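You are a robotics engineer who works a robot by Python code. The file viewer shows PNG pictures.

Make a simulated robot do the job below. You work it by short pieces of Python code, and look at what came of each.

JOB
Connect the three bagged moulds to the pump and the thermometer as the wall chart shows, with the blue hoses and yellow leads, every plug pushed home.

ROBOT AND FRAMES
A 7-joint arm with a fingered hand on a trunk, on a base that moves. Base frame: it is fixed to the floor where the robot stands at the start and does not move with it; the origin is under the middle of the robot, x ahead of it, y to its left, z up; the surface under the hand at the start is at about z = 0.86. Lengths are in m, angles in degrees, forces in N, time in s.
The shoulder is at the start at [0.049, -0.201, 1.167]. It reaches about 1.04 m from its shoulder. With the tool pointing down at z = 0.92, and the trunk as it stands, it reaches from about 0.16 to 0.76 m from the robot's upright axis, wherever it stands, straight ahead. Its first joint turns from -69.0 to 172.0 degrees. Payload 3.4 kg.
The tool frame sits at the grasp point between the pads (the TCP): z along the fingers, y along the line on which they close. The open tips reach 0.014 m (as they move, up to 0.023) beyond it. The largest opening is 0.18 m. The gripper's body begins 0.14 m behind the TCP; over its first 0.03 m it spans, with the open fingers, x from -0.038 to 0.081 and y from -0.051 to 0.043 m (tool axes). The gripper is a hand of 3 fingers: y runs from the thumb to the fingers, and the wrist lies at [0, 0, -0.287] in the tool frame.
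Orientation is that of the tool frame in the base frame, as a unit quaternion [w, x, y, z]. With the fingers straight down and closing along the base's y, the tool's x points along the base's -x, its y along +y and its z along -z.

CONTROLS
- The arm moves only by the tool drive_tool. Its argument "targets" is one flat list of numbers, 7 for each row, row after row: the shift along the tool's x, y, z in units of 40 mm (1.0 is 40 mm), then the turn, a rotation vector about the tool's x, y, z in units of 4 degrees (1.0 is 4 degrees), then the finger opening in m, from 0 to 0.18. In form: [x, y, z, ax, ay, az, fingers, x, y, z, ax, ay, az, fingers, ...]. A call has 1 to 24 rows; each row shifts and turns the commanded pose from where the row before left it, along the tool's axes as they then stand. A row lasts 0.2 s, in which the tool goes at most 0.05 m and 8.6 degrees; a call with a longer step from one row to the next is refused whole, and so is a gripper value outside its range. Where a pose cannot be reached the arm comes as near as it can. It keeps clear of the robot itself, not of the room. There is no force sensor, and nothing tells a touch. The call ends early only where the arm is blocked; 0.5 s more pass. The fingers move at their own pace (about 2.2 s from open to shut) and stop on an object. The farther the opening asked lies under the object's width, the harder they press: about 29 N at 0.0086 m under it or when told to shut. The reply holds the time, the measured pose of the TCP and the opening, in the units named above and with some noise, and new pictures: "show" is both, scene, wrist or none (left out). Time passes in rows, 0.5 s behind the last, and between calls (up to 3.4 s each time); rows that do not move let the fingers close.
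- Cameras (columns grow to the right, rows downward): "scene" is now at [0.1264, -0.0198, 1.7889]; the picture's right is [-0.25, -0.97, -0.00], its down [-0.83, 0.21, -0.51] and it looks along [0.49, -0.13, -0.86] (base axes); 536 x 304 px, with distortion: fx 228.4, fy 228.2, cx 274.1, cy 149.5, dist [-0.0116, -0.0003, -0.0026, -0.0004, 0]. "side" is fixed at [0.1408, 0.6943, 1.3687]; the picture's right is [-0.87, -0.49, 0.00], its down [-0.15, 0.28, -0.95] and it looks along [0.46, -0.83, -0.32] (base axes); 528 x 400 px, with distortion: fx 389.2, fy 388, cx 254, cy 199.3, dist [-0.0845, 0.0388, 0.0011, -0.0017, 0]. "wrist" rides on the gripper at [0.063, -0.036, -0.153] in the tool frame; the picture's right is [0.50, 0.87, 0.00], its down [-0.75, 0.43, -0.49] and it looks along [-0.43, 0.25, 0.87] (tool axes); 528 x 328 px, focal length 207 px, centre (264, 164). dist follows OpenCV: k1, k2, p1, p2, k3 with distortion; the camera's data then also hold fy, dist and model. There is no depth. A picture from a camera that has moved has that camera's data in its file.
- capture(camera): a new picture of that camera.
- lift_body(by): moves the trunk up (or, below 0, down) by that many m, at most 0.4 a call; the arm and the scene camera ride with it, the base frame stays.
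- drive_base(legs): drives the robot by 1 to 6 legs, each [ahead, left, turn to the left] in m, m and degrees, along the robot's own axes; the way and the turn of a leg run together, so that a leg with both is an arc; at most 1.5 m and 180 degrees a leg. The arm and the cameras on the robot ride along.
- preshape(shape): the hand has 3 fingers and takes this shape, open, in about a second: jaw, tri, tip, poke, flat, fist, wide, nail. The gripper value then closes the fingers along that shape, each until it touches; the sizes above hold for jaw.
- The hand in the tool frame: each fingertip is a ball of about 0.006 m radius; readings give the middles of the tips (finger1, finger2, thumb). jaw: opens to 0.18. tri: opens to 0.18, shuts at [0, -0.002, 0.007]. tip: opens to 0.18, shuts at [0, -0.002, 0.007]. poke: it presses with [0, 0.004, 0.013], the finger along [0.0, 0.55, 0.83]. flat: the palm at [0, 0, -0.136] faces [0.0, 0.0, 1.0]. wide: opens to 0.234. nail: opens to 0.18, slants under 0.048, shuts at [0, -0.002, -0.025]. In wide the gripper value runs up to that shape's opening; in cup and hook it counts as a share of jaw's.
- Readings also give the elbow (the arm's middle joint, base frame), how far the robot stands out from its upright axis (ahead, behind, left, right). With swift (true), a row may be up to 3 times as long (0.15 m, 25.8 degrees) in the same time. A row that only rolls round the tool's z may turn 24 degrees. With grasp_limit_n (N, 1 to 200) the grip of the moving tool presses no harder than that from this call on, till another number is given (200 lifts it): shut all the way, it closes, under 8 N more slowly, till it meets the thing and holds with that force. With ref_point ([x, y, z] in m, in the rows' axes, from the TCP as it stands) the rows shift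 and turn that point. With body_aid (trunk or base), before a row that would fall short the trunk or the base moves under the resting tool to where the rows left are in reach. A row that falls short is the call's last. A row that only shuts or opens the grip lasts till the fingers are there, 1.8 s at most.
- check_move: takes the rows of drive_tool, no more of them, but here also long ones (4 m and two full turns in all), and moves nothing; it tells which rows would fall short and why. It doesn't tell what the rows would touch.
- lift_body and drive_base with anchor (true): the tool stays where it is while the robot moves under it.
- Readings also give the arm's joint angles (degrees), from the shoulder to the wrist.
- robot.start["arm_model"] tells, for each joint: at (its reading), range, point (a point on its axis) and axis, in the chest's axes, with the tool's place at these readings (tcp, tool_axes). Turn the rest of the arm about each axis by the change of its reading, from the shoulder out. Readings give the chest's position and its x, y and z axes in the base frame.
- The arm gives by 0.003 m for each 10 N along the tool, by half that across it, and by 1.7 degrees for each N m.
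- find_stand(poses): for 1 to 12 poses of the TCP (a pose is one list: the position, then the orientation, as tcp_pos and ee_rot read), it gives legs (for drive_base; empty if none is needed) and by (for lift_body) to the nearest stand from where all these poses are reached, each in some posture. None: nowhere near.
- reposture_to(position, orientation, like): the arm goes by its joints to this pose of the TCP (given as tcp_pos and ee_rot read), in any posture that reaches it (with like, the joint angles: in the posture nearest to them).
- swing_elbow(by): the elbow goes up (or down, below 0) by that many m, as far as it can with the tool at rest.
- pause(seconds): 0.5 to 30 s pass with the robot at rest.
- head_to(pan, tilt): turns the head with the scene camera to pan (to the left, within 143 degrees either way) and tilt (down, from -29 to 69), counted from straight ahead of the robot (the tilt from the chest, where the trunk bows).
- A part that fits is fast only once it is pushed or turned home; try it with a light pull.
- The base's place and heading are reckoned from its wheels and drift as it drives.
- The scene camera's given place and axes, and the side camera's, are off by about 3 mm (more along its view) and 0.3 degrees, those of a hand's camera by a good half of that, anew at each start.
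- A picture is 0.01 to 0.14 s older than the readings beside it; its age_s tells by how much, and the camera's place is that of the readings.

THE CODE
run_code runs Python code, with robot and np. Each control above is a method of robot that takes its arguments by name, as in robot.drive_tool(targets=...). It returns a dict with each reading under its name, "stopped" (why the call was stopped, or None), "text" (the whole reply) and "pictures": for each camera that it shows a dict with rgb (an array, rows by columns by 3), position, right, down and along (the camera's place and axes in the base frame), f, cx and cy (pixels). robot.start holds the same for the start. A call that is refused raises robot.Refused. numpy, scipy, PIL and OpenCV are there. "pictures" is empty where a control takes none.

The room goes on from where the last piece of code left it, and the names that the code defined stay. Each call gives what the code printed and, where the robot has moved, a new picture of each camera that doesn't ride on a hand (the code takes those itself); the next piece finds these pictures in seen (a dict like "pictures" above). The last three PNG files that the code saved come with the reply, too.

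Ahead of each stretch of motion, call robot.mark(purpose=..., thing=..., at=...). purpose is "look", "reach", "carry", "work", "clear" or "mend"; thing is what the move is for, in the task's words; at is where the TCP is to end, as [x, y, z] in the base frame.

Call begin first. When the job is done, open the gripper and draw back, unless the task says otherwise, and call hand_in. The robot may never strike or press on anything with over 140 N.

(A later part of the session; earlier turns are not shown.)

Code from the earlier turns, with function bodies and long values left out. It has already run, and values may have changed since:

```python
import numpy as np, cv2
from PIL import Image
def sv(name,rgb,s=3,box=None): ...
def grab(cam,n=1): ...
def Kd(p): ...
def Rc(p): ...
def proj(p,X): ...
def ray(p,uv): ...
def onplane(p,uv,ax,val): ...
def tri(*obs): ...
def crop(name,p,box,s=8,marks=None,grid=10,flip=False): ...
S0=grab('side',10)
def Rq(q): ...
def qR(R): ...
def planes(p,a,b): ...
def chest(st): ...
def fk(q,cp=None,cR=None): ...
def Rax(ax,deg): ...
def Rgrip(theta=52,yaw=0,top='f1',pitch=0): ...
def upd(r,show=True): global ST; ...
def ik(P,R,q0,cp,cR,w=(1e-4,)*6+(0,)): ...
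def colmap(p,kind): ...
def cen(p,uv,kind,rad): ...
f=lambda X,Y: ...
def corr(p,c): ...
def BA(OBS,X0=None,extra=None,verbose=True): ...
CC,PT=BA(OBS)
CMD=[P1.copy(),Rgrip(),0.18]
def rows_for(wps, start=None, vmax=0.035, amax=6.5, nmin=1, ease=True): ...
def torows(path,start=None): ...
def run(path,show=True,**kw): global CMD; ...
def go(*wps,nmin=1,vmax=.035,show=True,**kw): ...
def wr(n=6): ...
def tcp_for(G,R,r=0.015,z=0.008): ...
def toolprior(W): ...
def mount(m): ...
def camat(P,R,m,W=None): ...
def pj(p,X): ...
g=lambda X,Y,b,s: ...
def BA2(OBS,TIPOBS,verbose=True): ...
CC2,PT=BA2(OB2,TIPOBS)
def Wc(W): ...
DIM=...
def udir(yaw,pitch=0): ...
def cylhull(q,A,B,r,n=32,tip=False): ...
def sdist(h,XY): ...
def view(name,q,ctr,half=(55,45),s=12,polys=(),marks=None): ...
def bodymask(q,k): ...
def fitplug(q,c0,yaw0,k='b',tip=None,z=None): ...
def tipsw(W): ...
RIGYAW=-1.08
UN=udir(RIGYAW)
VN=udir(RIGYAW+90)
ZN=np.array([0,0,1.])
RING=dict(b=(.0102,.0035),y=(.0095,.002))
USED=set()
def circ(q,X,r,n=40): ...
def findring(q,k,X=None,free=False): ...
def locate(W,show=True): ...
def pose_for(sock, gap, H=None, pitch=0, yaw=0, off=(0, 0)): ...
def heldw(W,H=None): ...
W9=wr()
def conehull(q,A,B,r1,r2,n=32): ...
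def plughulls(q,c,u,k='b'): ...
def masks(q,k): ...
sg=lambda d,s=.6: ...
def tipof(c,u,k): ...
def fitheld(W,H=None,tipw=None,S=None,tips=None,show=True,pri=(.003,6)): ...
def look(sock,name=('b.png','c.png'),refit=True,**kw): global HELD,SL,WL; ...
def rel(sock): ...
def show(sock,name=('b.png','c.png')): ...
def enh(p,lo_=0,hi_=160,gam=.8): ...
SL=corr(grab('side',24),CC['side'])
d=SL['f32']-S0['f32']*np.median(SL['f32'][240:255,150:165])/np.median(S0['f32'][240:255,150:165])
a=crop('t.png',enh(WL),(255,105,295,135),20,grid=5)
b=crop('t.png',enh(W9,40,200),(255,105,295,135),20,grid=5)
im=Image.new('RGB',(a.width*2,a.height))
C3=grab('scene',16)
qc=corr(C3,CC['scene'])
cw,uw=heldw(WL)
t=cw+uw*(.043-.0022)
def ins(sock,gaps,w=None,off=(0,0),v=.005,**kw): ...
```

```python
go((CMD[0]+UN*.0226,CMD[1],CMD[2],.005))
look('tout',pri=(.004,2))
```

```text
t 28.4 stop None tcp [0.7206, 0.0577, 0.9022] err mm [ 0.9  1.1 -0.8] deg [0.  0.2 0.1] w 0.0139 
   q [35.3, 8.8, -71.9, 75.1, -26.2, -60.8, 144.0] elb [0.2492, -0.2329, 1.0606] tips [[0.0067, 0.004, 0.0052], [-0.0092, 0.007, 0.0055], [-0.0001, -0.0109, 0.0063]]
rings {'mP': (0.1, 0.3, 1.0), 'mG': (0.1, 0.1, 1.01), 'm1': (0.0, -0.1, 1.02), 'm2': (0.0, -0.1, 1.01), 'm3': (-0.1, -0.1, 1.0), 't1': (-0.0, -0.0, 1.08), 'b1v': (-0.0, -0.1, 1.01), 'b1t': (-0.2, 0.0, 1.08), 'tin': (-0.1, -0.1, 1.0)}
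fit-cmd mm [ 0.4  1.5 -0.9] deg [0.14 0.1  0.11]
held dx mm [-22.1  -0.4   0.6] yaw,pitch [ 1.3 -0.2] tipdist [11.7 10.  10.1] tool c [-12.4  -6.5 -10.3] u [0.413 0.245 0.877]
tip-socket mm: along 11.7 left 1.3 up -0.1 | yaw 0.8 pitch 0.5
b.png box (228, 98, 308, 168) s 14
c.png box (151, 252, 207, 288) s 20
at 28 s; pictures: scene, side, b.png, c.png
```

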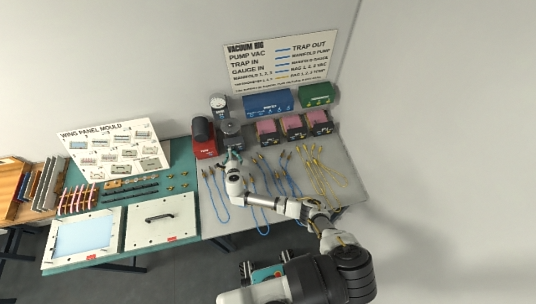

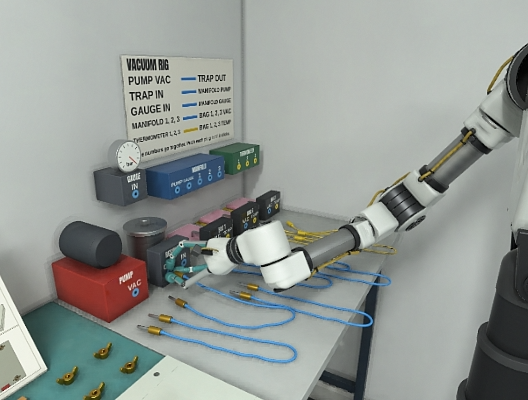

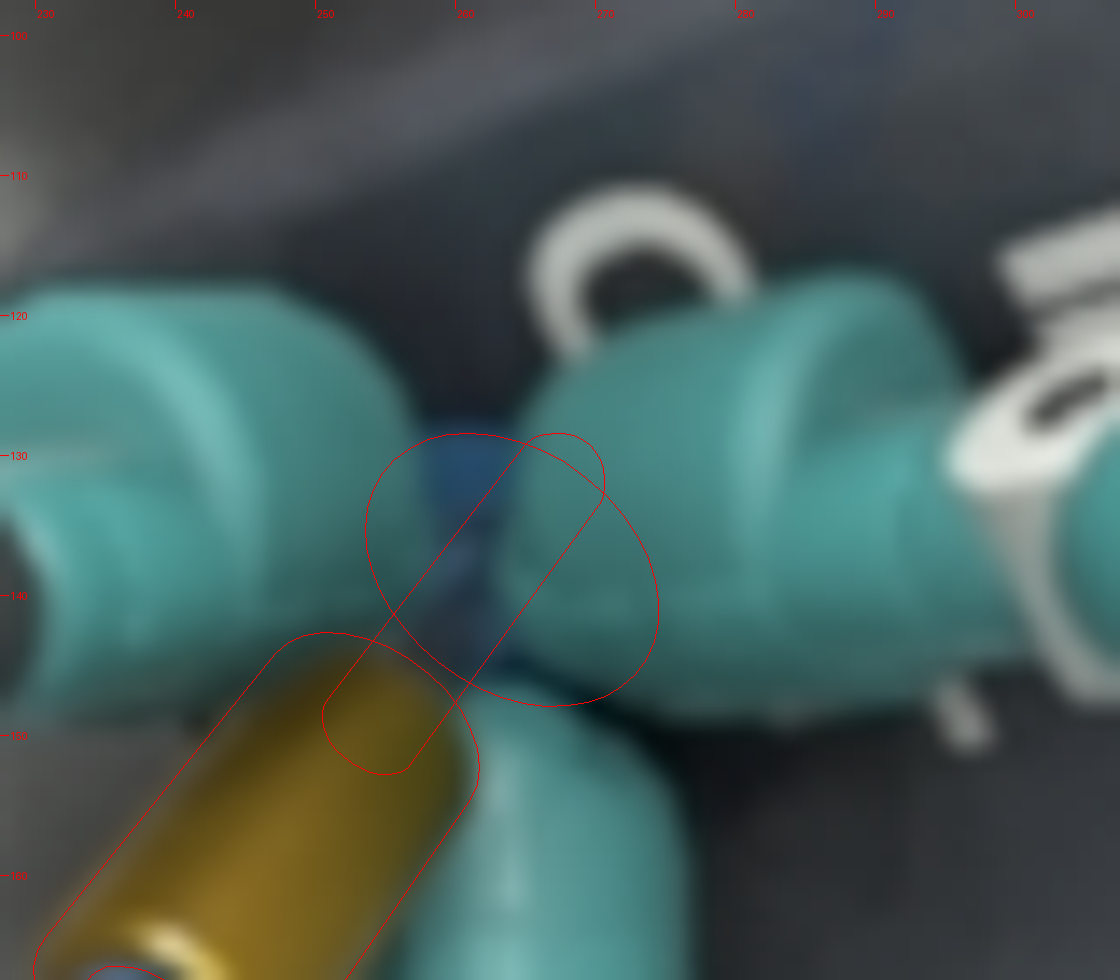

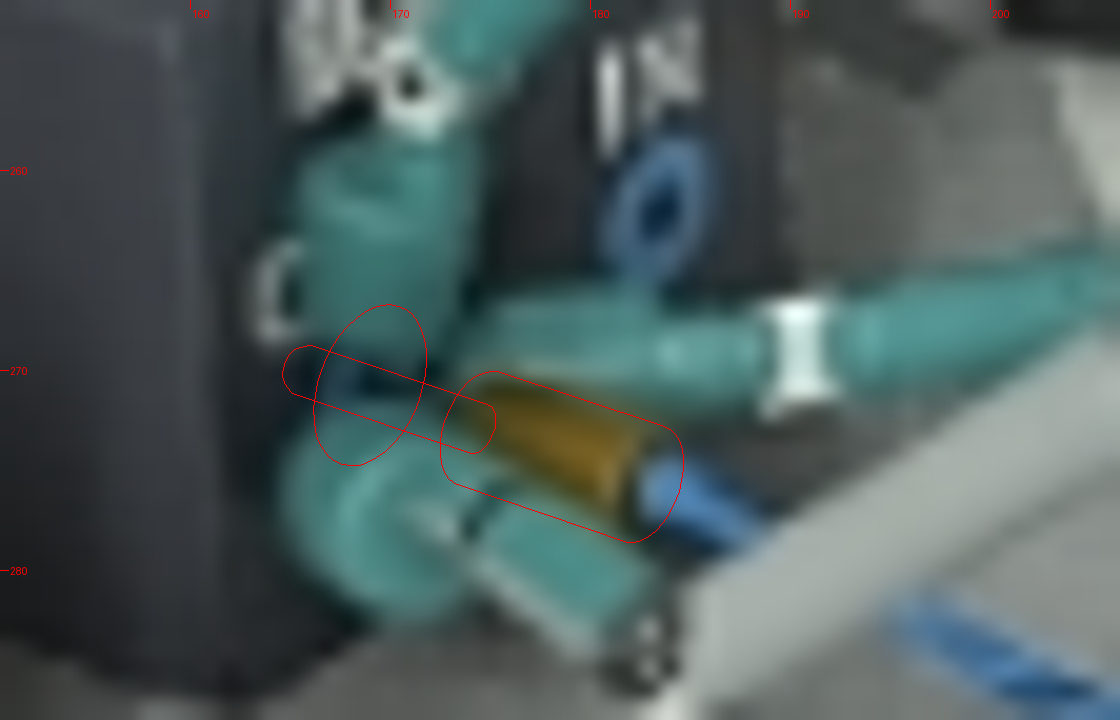

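```python
def pushpose(sock,s,theta=63,R=None):
    # tips' centroid on the socket's axis, s behind the panel
    R=Rgrip(theta,RIGYAW) if R is None else R
    return PT[sock]-UN*s+ZN*.0005-R@np.array([0,0,.007]),R
s0=.056-.0117+.0045+.0053+.003
robot.mark(purpose='work',thing='blue hose plug home in TRAP OUT',at=pushpose('tout',.034)[0].tolist())
Pb,Rb=pushpose('tout',s0);Pb=Pb-VN*.0006
run([(CMD[0],CMD[1],.026)]+rows_for([(Pb,Rb,.026,.012)])+[(Pb,Rb,.006)]+rows_for([(Pb+UN*.012,Rb,.006,.004)],start=[Pb,Rb,.006]))
def seat(sock,k='b',d0=.02,names_=('b.png','c.png'),n=8):
    # depth of a plug that sits on the socket's axis, from wrist + side pictures
    global WL,SL
    WL=wr(n);WL['contact']=True;q=locate(WL);SL=corr(grab('side',n),CC['side']);D=DIM[k];out=[]
    for cam in (q,SL):
        body,blue,occ=masks(cam,k);c0=PT[sock]+UN*(d0-D['PL']-D['L']/2);uv=pj(cam,c0)[0].astype(int);H_,W_=body.shape
        Y,X=np.mgrid[max(uv[1]-50,0):min(uv[1]+50,H_),max(uv[0]-50,0):min(uv[0]+50,W_)];XY=np.c_[X.ravel(),Y.ravel()].astype(float)
        big=cylhull(cam,c0-UN*.04,c0+UN*.025,D['R']);sel=(sdist(big,XY)<2)&~occ[Y,X].ravel()
        if k=='y': sel&=sdist(circ(cam,PT[sock],.011),XY)>1
        XY=XY[sel];mb=body[Y,X].ravel()[sel];ds=np.arange(0.0,D['PL']+.006,.00025);e=[]
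        for d in ds:
            hs=plughulls(cam,PT[sock]+UN*(d-D['PL']-D['L']/2),UN,k);a=sg(sdist(hs[0],XY));b=sg(sdist(hs[2],XY));e.append((((a*(1-b) if k=='b' else np.maximum(a,b))-mb)**2).sum())
        out.append(ds[np.argmin(e)])
    print('depth mm wrist %.1f side %.1f'%(out[0]*1e3,out[1]*1e3),'| tips along',((tipsw(WL)-PT[sock])@UN*1e3).round(1))
    c=PT[sock]+UN*(out[0]-D['PL']-D['L']/2)
    view(names_[0],enh(q,0,200),pj(q,c)[0],(45,38),12,polys=plughulls(q,c,UN,k)[::2]+[circ(q,PT[sock],RING[k][0])])
    view(names_[1],enh(SL,0,200),pj(SL,PT[sock])[0]+[10,0],(28,18),18,polys=plughulls(SL,c,UN,k)[:1]+[circ(SL,PT[sock],RING[k][0])])
    return out
seat('tout')
```

```text
t 32.7 stop None tcp [0.6806, 0.0563, 0.8985] err mm [-3.8 -0.3 -0.3] deg [-0.3  0.3  0.1] w 0.0092 
   q [31.8, 10.1, -73.1, 80.0, -30.2, -65.1, 145.7] elb [0.2277, -0.2392, 1.0474] tips [[0.0051, 0.0032, 0.0056], [-0.0073, 0.004, 0.0065], [0.0003, -0.0087, 0.0062]]
rings {'mP': (0.1, 0.1, 1.0), 'mG': (0.1, -0.1, 1.01), 'm1': (0.0, -0.1, 1.01), 'm2': (0.0, -0.1, 1.01), 'm3': (-0.1, -0.1, 1.0), 't1': (0.0, -0.1, 1.09), 't2': (-0.1, 0.1, 1.09), 't3': (-0.1, 0.0, 1.06), 'b1v': (-0.4, -0.1, 1.04), 'tin': (-0.0, 0.1, 1.0)}
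fit-cmd mm [-3.4  2.3  0.3] deg [-0.05  0.24  0.23]
depth mm wrist 16.8 side 15.8 | tips along [-47.1 -51.  -51.2]
b.png box (226, 91, 316, 167) s 12
c.png box (151, 252, 207, 288) s 18
at 33 s; pictures: scene, side, b.png, c.png
```

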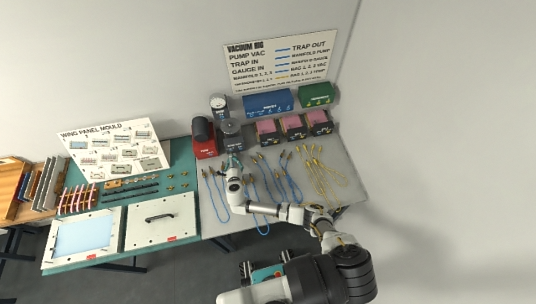

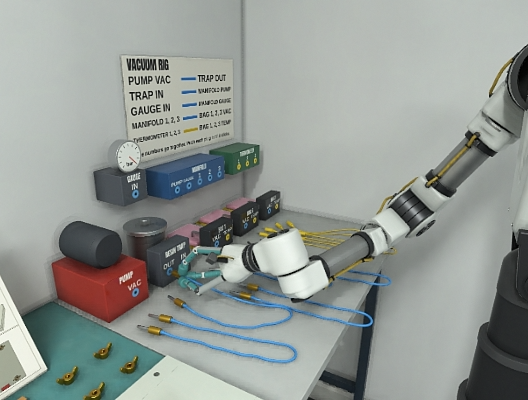

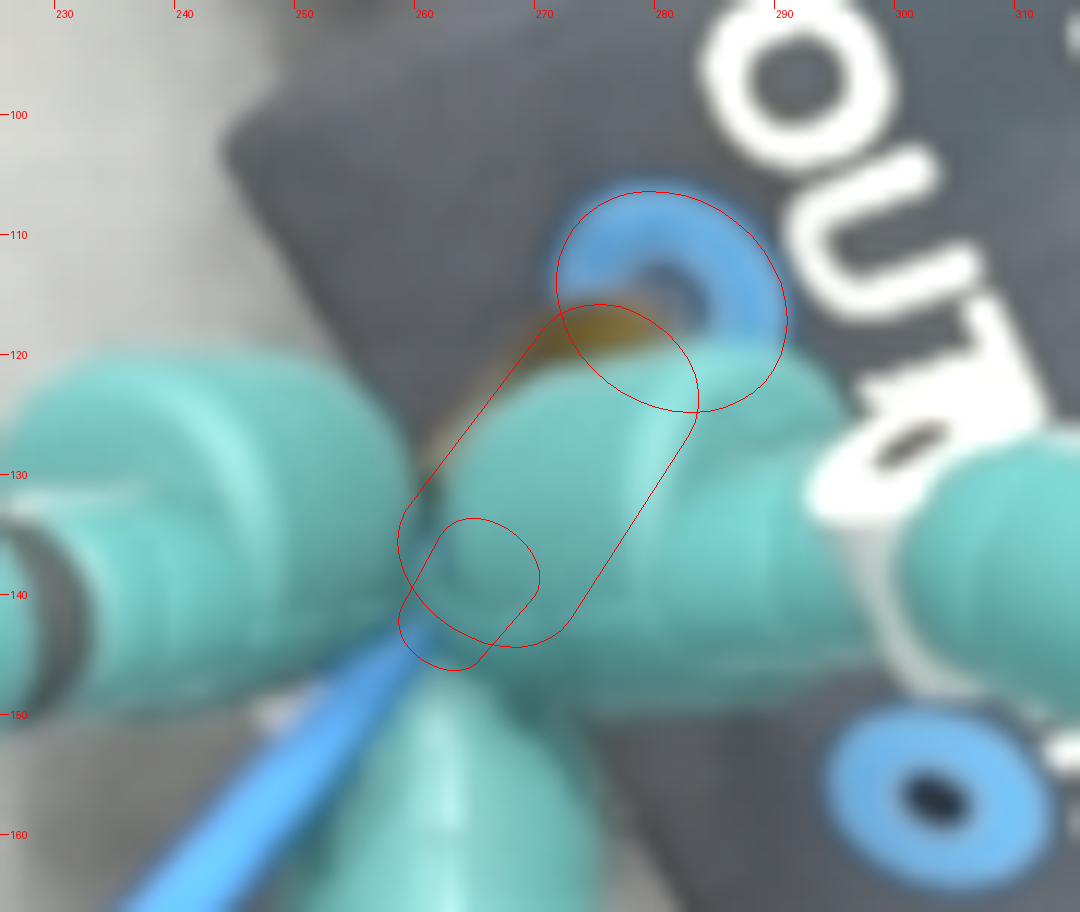

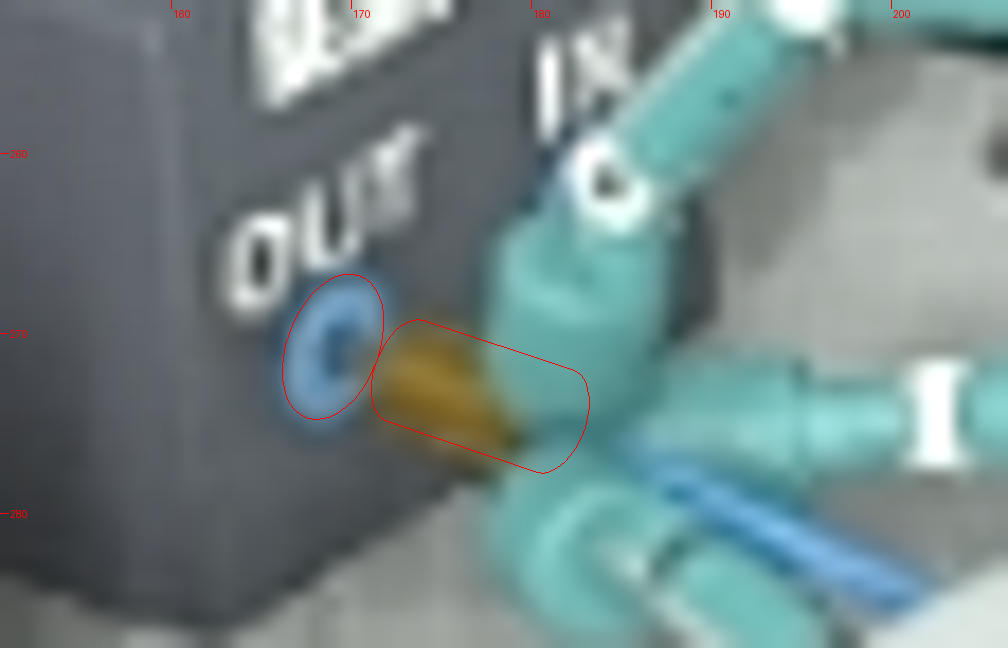

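```python
go((CMD[0]+UN*.009,CMD[1],CMD[2],.004))
seat('tout')
```

```text
t 34.2 stop None tcp [0.6885, 0.0581, 0.9016] err mm [-4.9  1.6  2.8] deg [-0.1  0.2  0.3] w 0.01 
   q [33.0, 9.8, -73.5, 78.8, -29.3, -64.5, 146.1] elb [0.2368, -0.2358, 1.0531] tips [[0.002, 0.0021, 0.0033], [-0.0097, 0.0046, 0.0057], [0.0003, -0.0087, 0.0062]]
rings {'mP': (0.1, 0.1, 1.0), 'mG': (0.2, -0.0, 1.01), 'm1': (0.1, -0.1, 1.01), 'm2': (0.1, -0.1, 1.01), 'm3': (-0.1, -0.1, 1.0), 't1': (-0.0, -0.0, 1.09), 't2': (-0.0, 0.2, 1.08), 't3': (-0.1, 0.1, 1.05), 'b1v': (-0.3, -0.1, 1.02), 'tin': (-0.1, 0.1, 1.0)}
fit-cmd mm [-5.1  2.8  2.5] deg [0.01 0.15 0.28]
depth mm wrist 14.0 side 16.5 | tips along [-43.2 -45.1 -43.8]
b.png box (220, 98, 310, 174) s 12
c.png box (151, 252, 207, 288) s 18
at 34 s; pictures: scene, side, b.png, c.png
```

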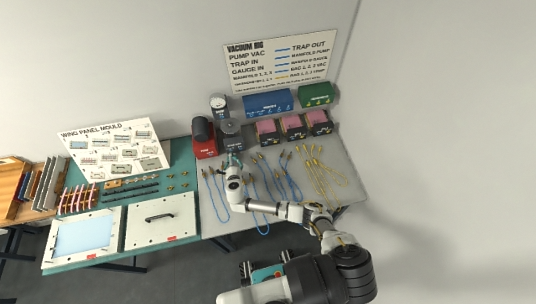

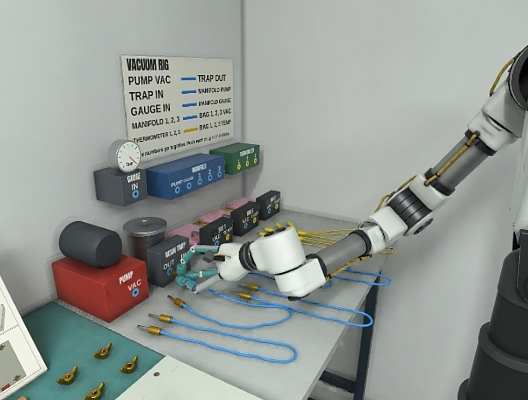

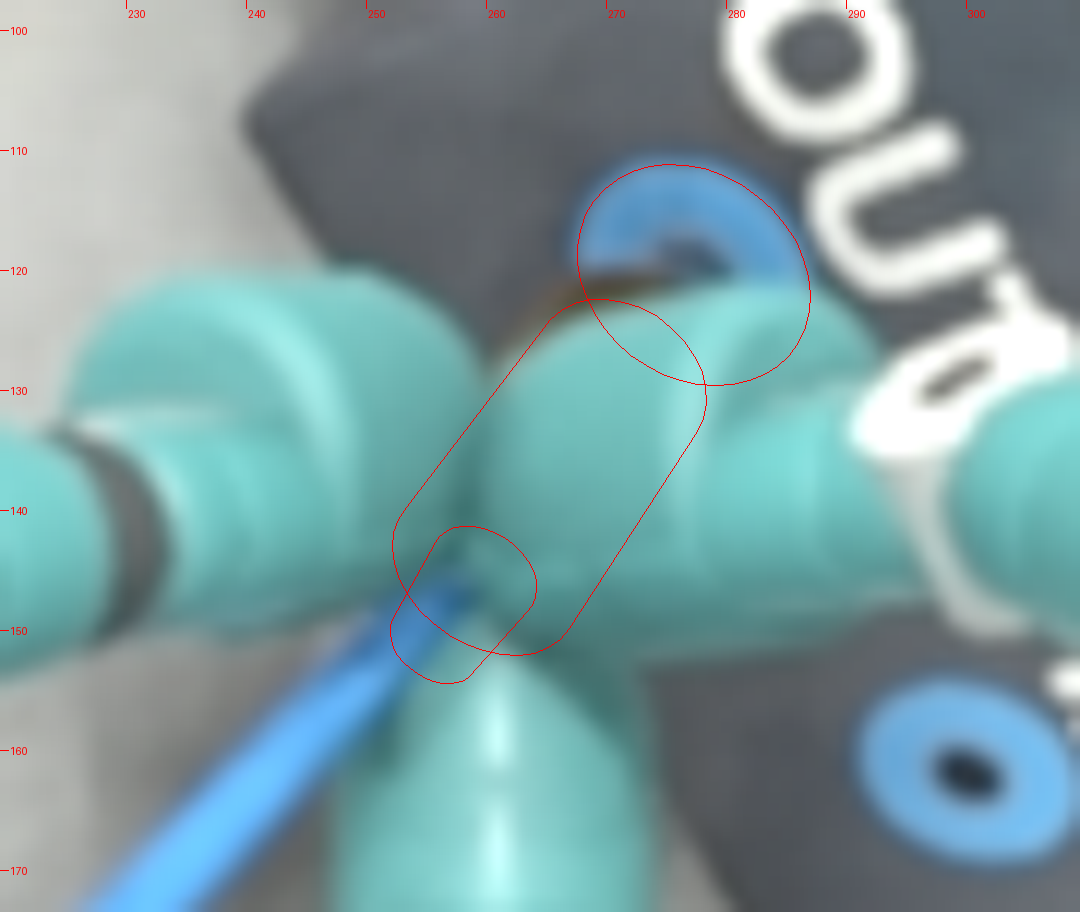

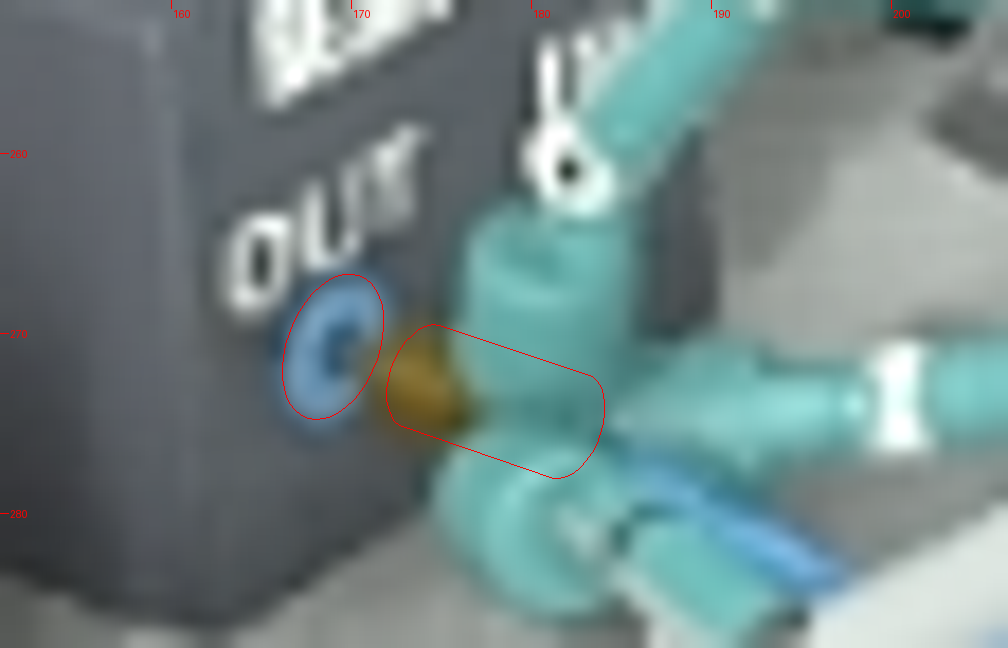

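```python
go((CMD[0]-VN*.0025-ZN*.003+UN*.002,CMD[1],CMD[2],.002))
seat('tout')
def tiprel(sock):
    d=tipsw(WL)-PT[sock];print('tips (along,left,up) mm\n',(np.c_[d@UN,d@VN,d[:,2]]*1e3).round(1))
tiprel('tout')
```

```text
t 35.7 stop None tcp [0.6897, 0.0572, 0.9018] err mm [-5.6  3.3  6. ] deg [ 0.1 -0.1  0.2] w 0.0094 
   q [32.9, 10.0, -73.4, 78.7, -29.6, -64.0, 146.3] elb [0.2357, -0.239, 1.0503] tips [[0.0014, 0.0014, 0.0027], [-0.0098, 0.0051, 0.007], [-0.0003, -0.0068, 0.0058]]
rings {'mP': (0.1, 0.1, 1.0), 'mG': (0.2, -0.1, 1.01), 'm1': (0.1, -0.1, 1.01), 'm2': (0.1, -0.1, 1.01), 'm3': (-0.1, -0.1, 1.0), 't1': (0.0, -0.1, 1.09), 't2': (-0.1, 0.1, 1.08), 't3': (-0.1, -0.0, 1.06), 'b1v': (-0.2, 0.0, 1.02), 'tin': (-0.1, 0.2, 1.01)}
fit-cmd mm [-5.8  4.9  5.8] deg [ 0.14 -0.13  0.4 ]
depth mm wrist 16.0 side 16.2 | tips along [-42.9 -42.6 -42.7]
b.png box (220, 98, 310, 174) s 12
c.png box (151, 252, 207, 288) s 18
tips (along,left,up) mm
 [[-42.9   1.2   7. ]
 [-42.6  -7.6  -2. ]
 [-42.7   7.5   0.6]]
at 36 s; pictures: scene, side, b.png, c.png
```

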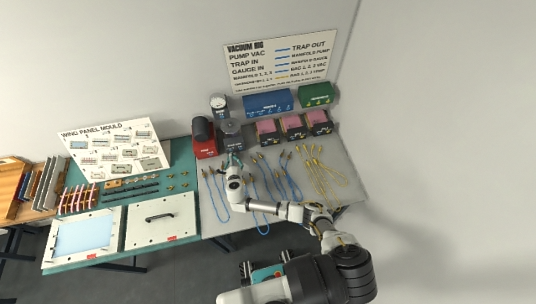

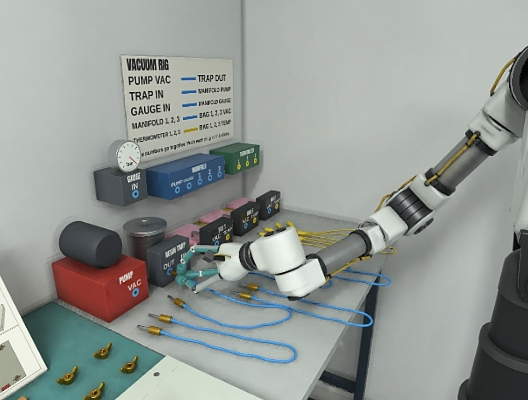

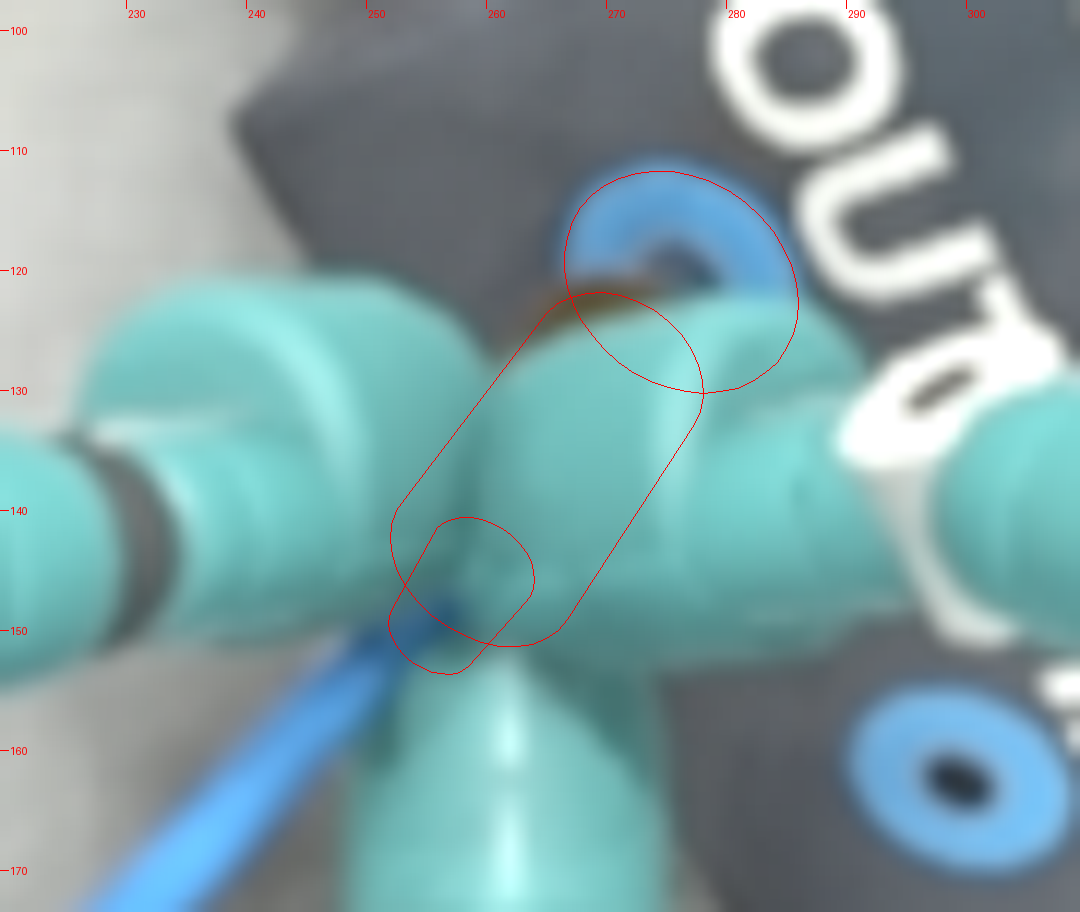

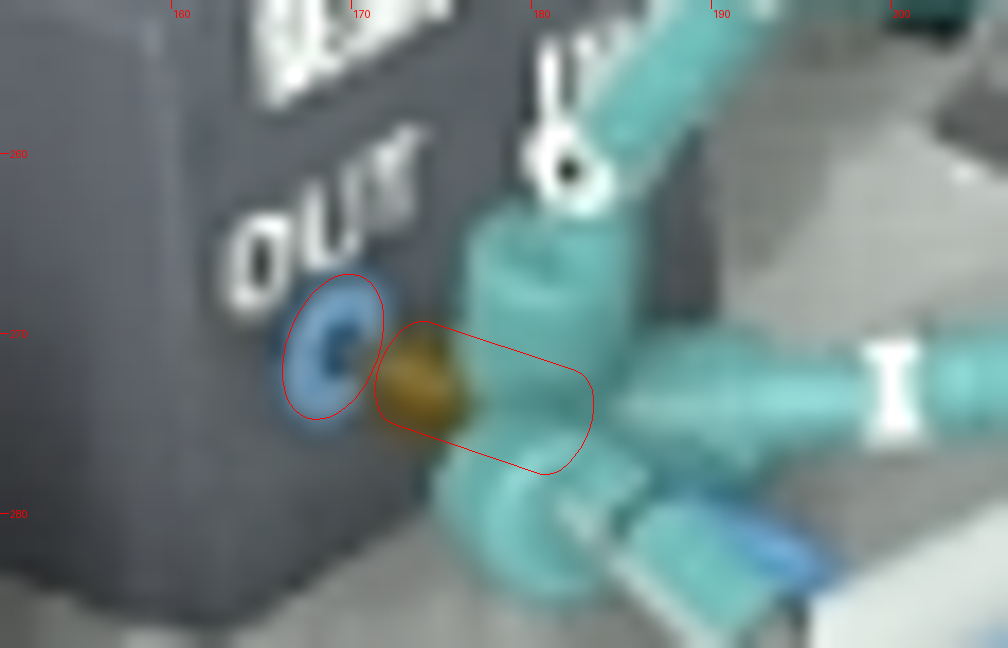

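```python
go((CMD[0]+VN*.0043+ZN*.0048,CMD[1],CMD[2],.003))
seat('tout');tiprel('tout')
```

```text
t 37.2 stop None tcp [0.6903, 0.0592, 0.9031] err mm [-5.1  1.   2.5] deg [-0.2  0.1  0. ] w 0.0095 
   q [33.0, 9.5, -73.2, 78.6, -29.2, -64.6, 145.6] elb [0.2375, -0.2329, 1.0492] tips [[-0.0006, 0.0001, 0.0026], [-0.0094, 0.0047, 0.0073], [-0.0001, -0.0055, 0.0053]]
rings {'mP': (0.1, 0.1, 1.0), 'mG': (0.2, -0.0, 1.01), 'm1': (0.1, -0.1, 1.02), 'm2': (0.1, -0.1, 1.01), 'm3': (-0.1, -0.1, 1.0), 't1': (0.0, -0.1, 1.08), 't2': (-0.1, 0.1, 1.08), 't3': (-0.2, 0.0, 1.06), 'b1v': (-0.3, 0.1, 1.02), 'tin': (-0.1, 0.2, 1.01)}
fit-cmd mm [-5.   1.5  2.1] deg [-0.08  0.16  0.14]
depth mm wrist 15.8 side 16.2 | tips along [-43.3 -41.5 -42. ]
b.png box (219, 99, 309, 175) s 12
c.png box (151, 252, 207, 288) s 18
tips (along,left,up) mm
 [[-43.3   2.2   6. ]
 [-41.5  -6.2  -0.9]
 [-42.    7.3   2.7]]
at 37 s; pictures: scene, side, b.png, c.png
```

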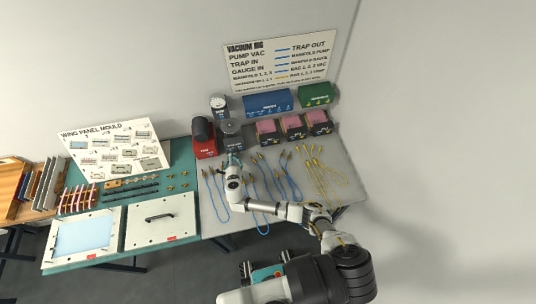

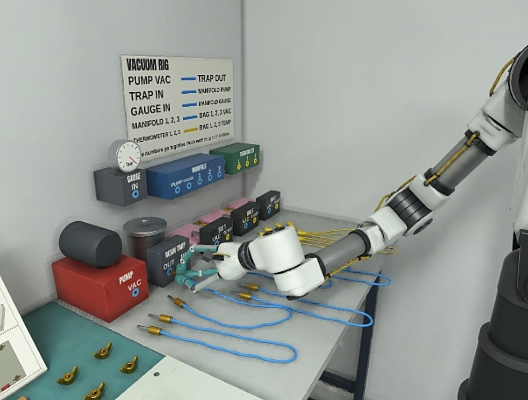

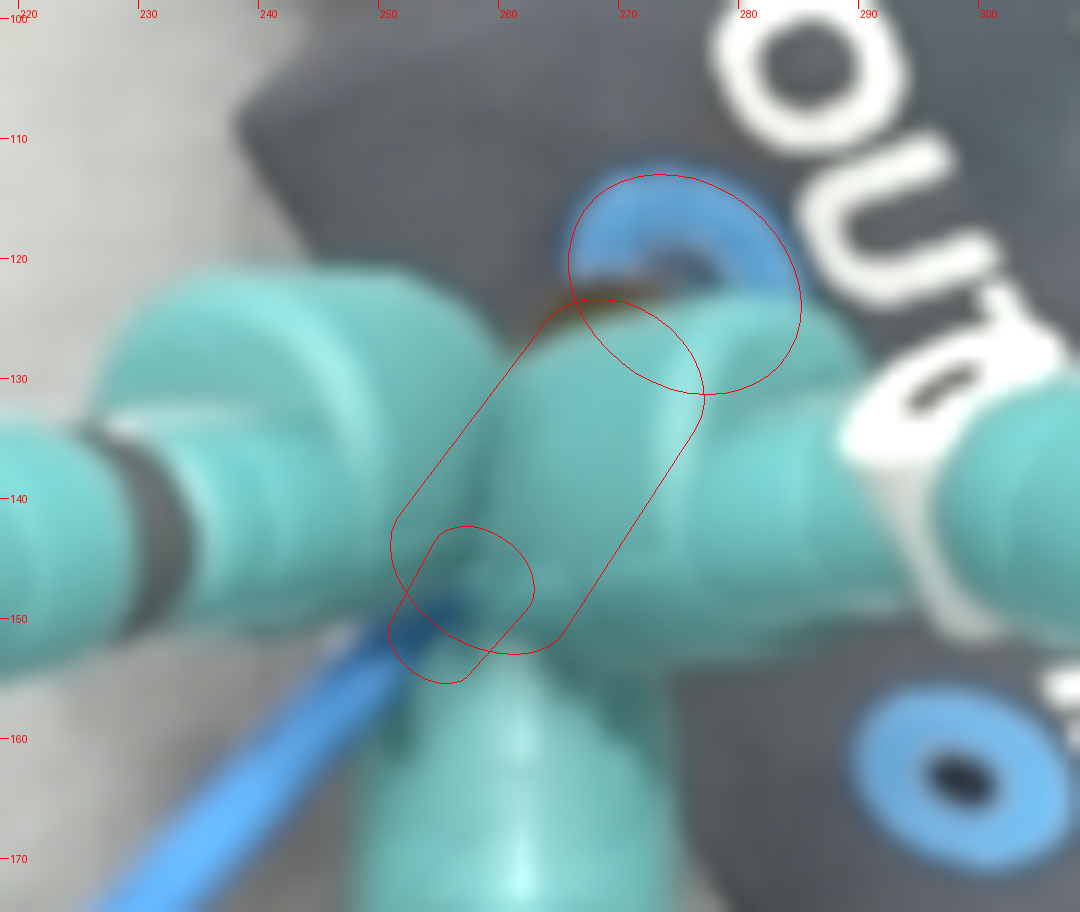

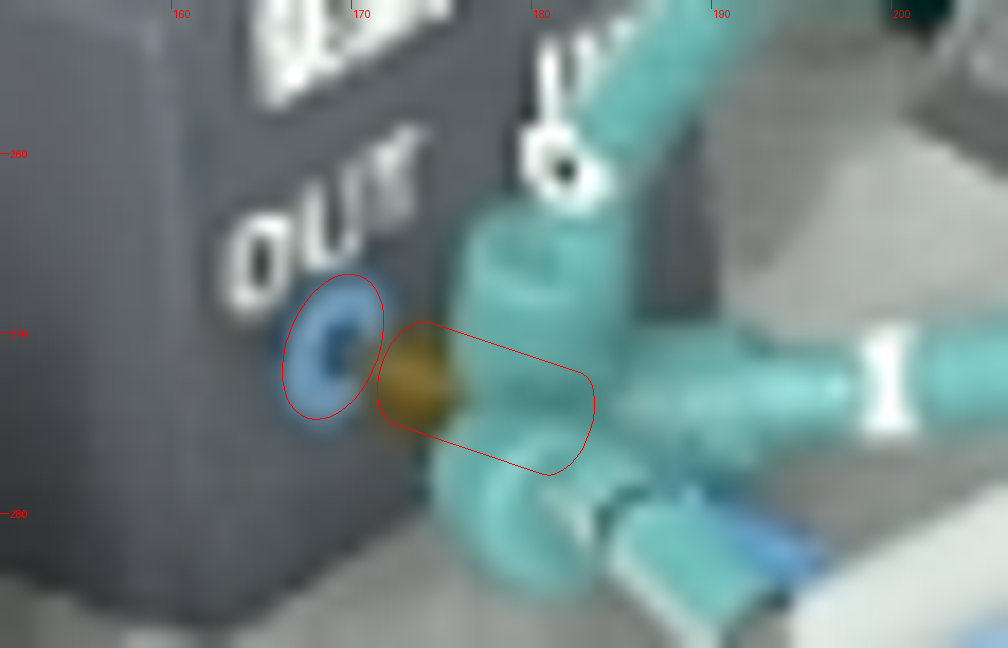

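```python
Pb,Rb=pushpose('tout',.050,R=CMD[1]);Pc,_=pushpose('tout',.029,R=CMD[1]);Pc=Pc-VN*.0008
robot.mark(purpose='work',thing='blue hose plug in TRAP OUT, light pull',at=Pc.tolist())
run([(Pb+ZN*.002,Rb,.028),(Pb+ZN*.002,Rb,.028)]+rows_for([(Pc,Rb,.028,.007)],start=[Pb+ZN*.002,Rb,.028]))
seat('tout');tiprel('tout')
view('a.png',enh(Wc(WL),0,200),(272,125),(25,22),22)
```

```text
t 39.2 stop None tcp [0.7015, 0.0566, 0.8984] err mm [ 1.   0.5 -0.4] deg [-0.1  0.1  0.1] w 0.0267 
   q [33.7, 9.5, -73.2, 77.1, -29.0, -63.3, 146.3] elb [0.2401, -0.2348, 1.0541] tips [[0.0178, 0.01, 0.0086], [-0.0183, 0.0112, 0.0067], [-0.0003, -0.0198, 0.0074]]
rings {'mP': (0.1, 0.1, 1.0), 'mG': (0.1, -0.0, 1.01), 'm1': (0.0, -0.1, 1.01), 'm2': (0.0, -0.1, 1.01), 'm3': (-0.1, -0.1, 1.0), 't1': (0.0, -0.1, 1.09), 't2': (-0.0, 0.1, 1.08), 'b1v': (-0.1, 0.0, 1.01), 'b1t': (-0.3, 0.0, 1.1), 'tin': (-0.1, 0.1, 1.0)}
fit-cmd mm [0.6 1.3 0.1] deg [-0.07  0.09  0.17]
depth mm wrist 20.2 side 17.8 | tips along [-17.7 -33.3 -32.8]
b.png box (219, 100, 309, 176) s 12
c.png box (151, 252, 207, 288) s 18
tips (along,left,up) mm
 [[-17.7   0.8  18. ]
 [-33.3 -18.4  -8.4]
 [-32.8  17.5  -8.6]]
a.png box (247, 103, 297, 147) s 22
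at 39 s; pictures: scene, side, b.png, c.png, a.png
```

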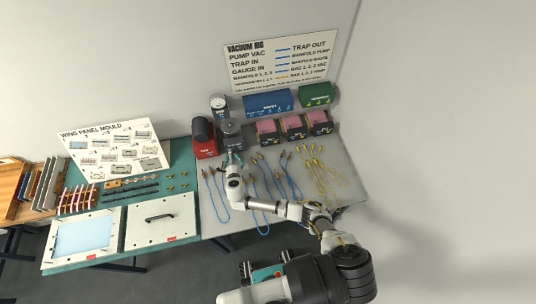

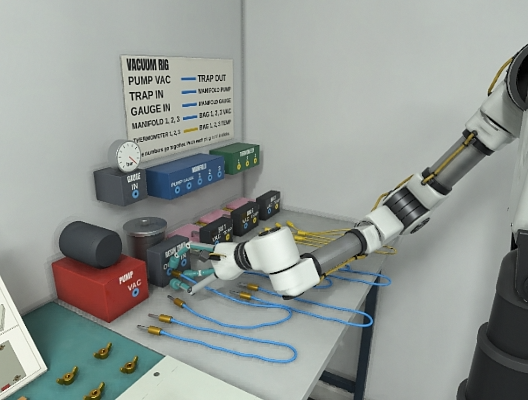

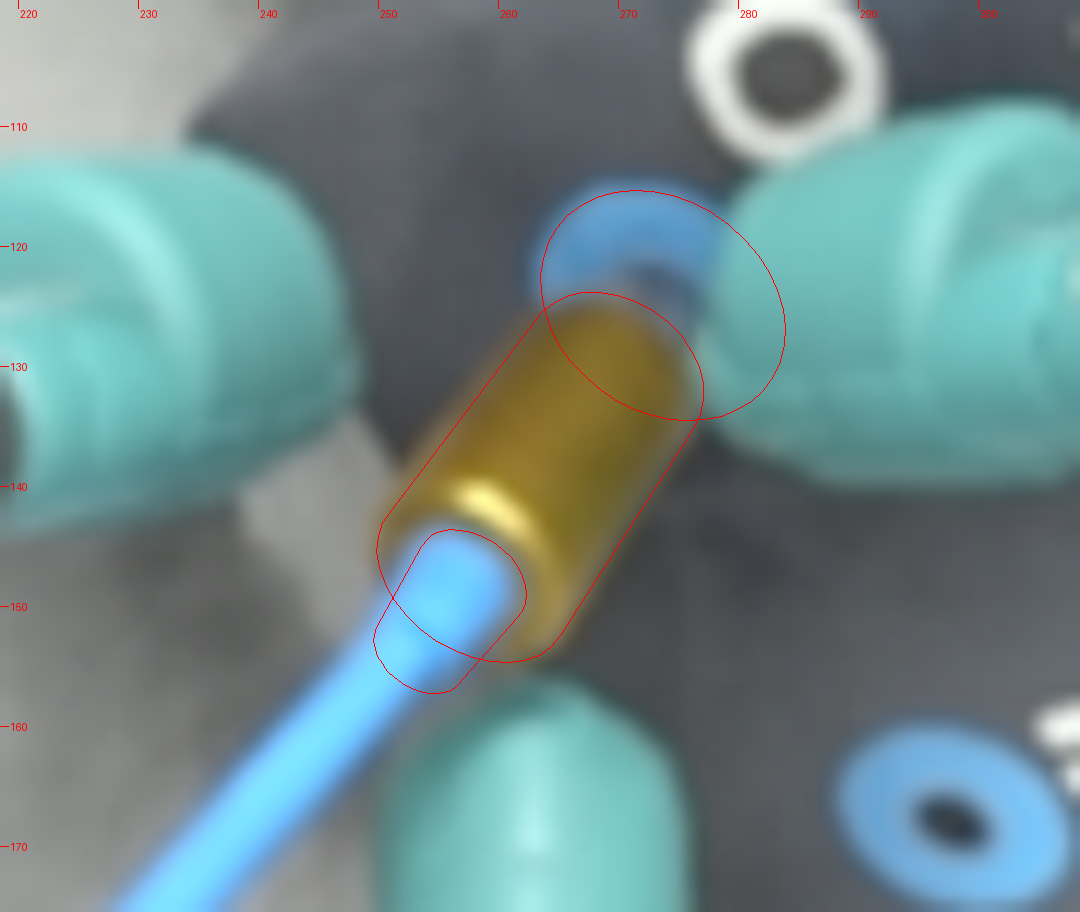

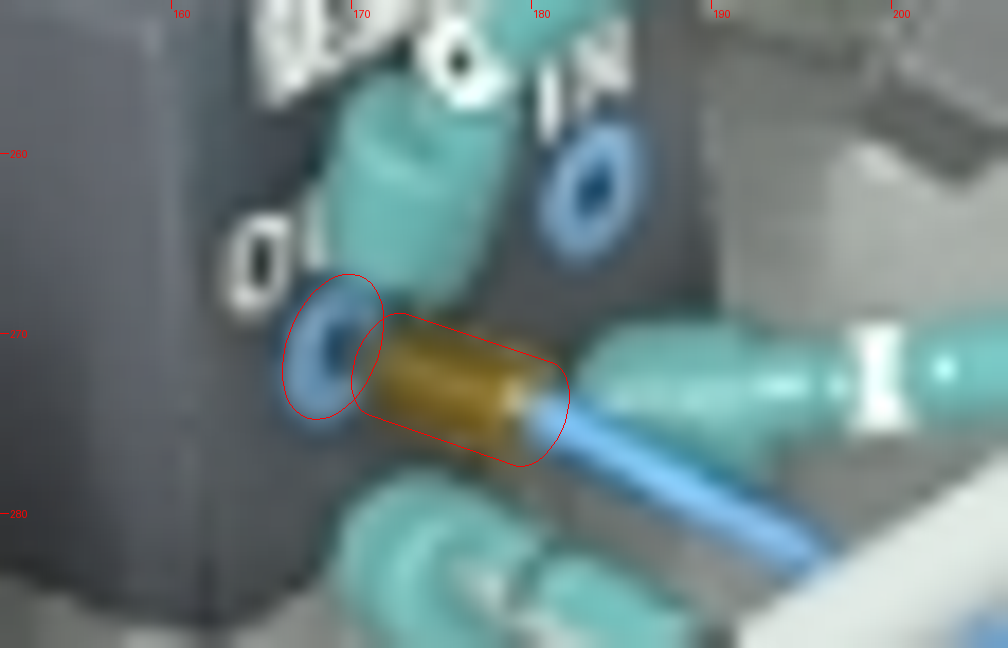

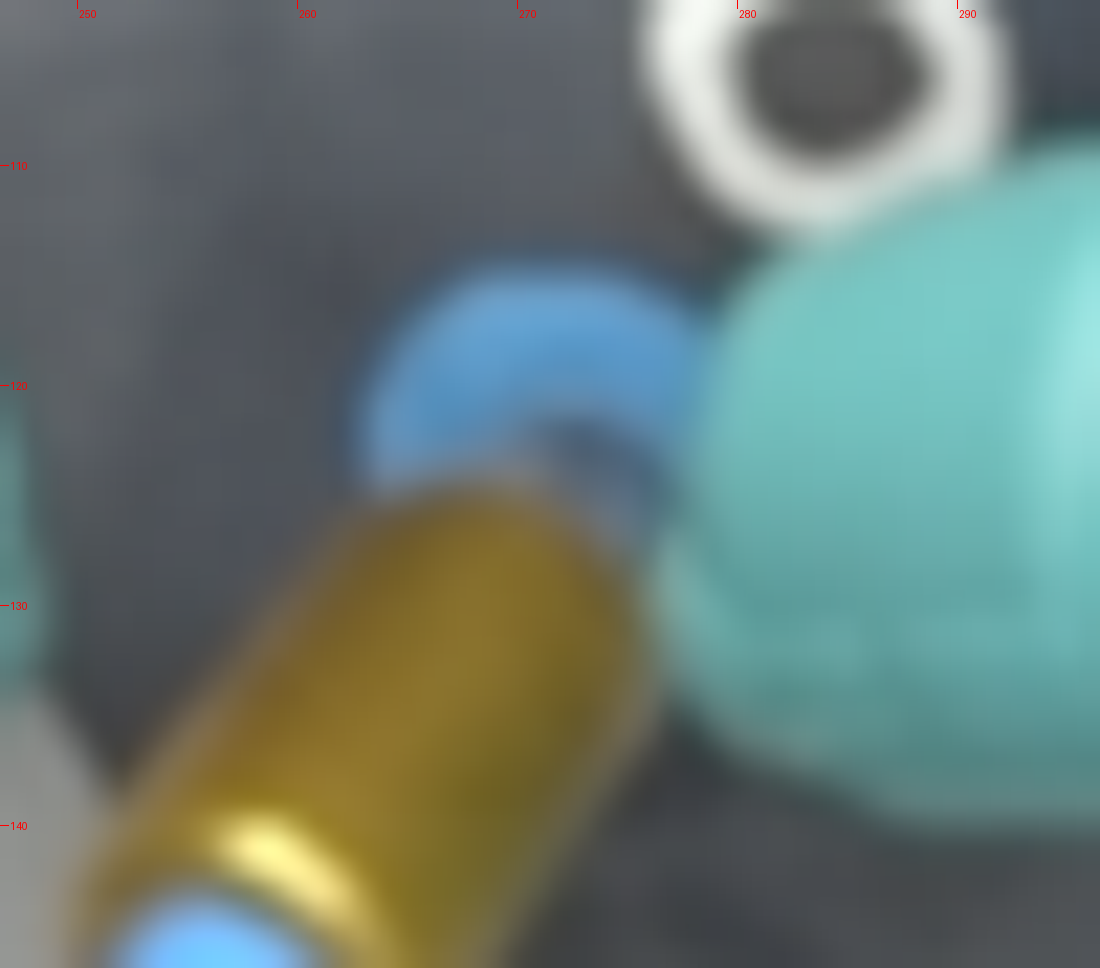

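```python
Pc2=CMD[0]+UN*.001
run([(CMD[0],CMD[1],.011)]+rows_for([(CMD[0]+UN*.007,CMD[1],.011,.0025)]))
seat('tout');tiprel('tout')
```

```text
t 41.3 stop None tcp [0.7034, 0.0574, 0.9012] err mm [-4.1  1.4  2.4] deg [-0.1  0.   0.2] w 0.0155 
   q [34.0, 9.2, -73.0, 76.4, -28.8, -62.9, 146.1] elb [0.2416, -0.2288, 1.0544] tips [[0.0088, 0.0054, 0.0057], [-0.0115, 0.0057, 0.0061], [0.0, -0.011, 0.0059]]
rings {'mP': (0.1, 0.1, 1.0), 'mG': (0.2, -0.0, 1.01), 'm1': (0.0, -0.1, 1.01), 'm2': (0.0, -0.1, 1.01), 'm3': (-0.1, -0.1, 1.0), 't1': (-0.0, -0.1, 1.08), 't2': (-0.1, 0.1, 1.08), 'b1v': (-0.1, 0.1, 1.01), 'tin': (-0.2, 0.1, 1.01)}
fit-cmd mm [-3.7  2.   1.2] deg [-0.08  0.07  0.25]
depth mm wrist 22.0 side 19.2 | tips along [-22.2 -29.7 -29.3]
b.png box (218, 102, 308, 178) s 12
c.png box (151, 252, 207, 288) s 18
tips (along,left,up) mm
 [[-22.2   0.9  11.4]
 [-29.7  -9.6  -4.2]
 [-29.3  10.7  -2.7]]
at 41 s; pictures: scene, side, b.png, c.png
```

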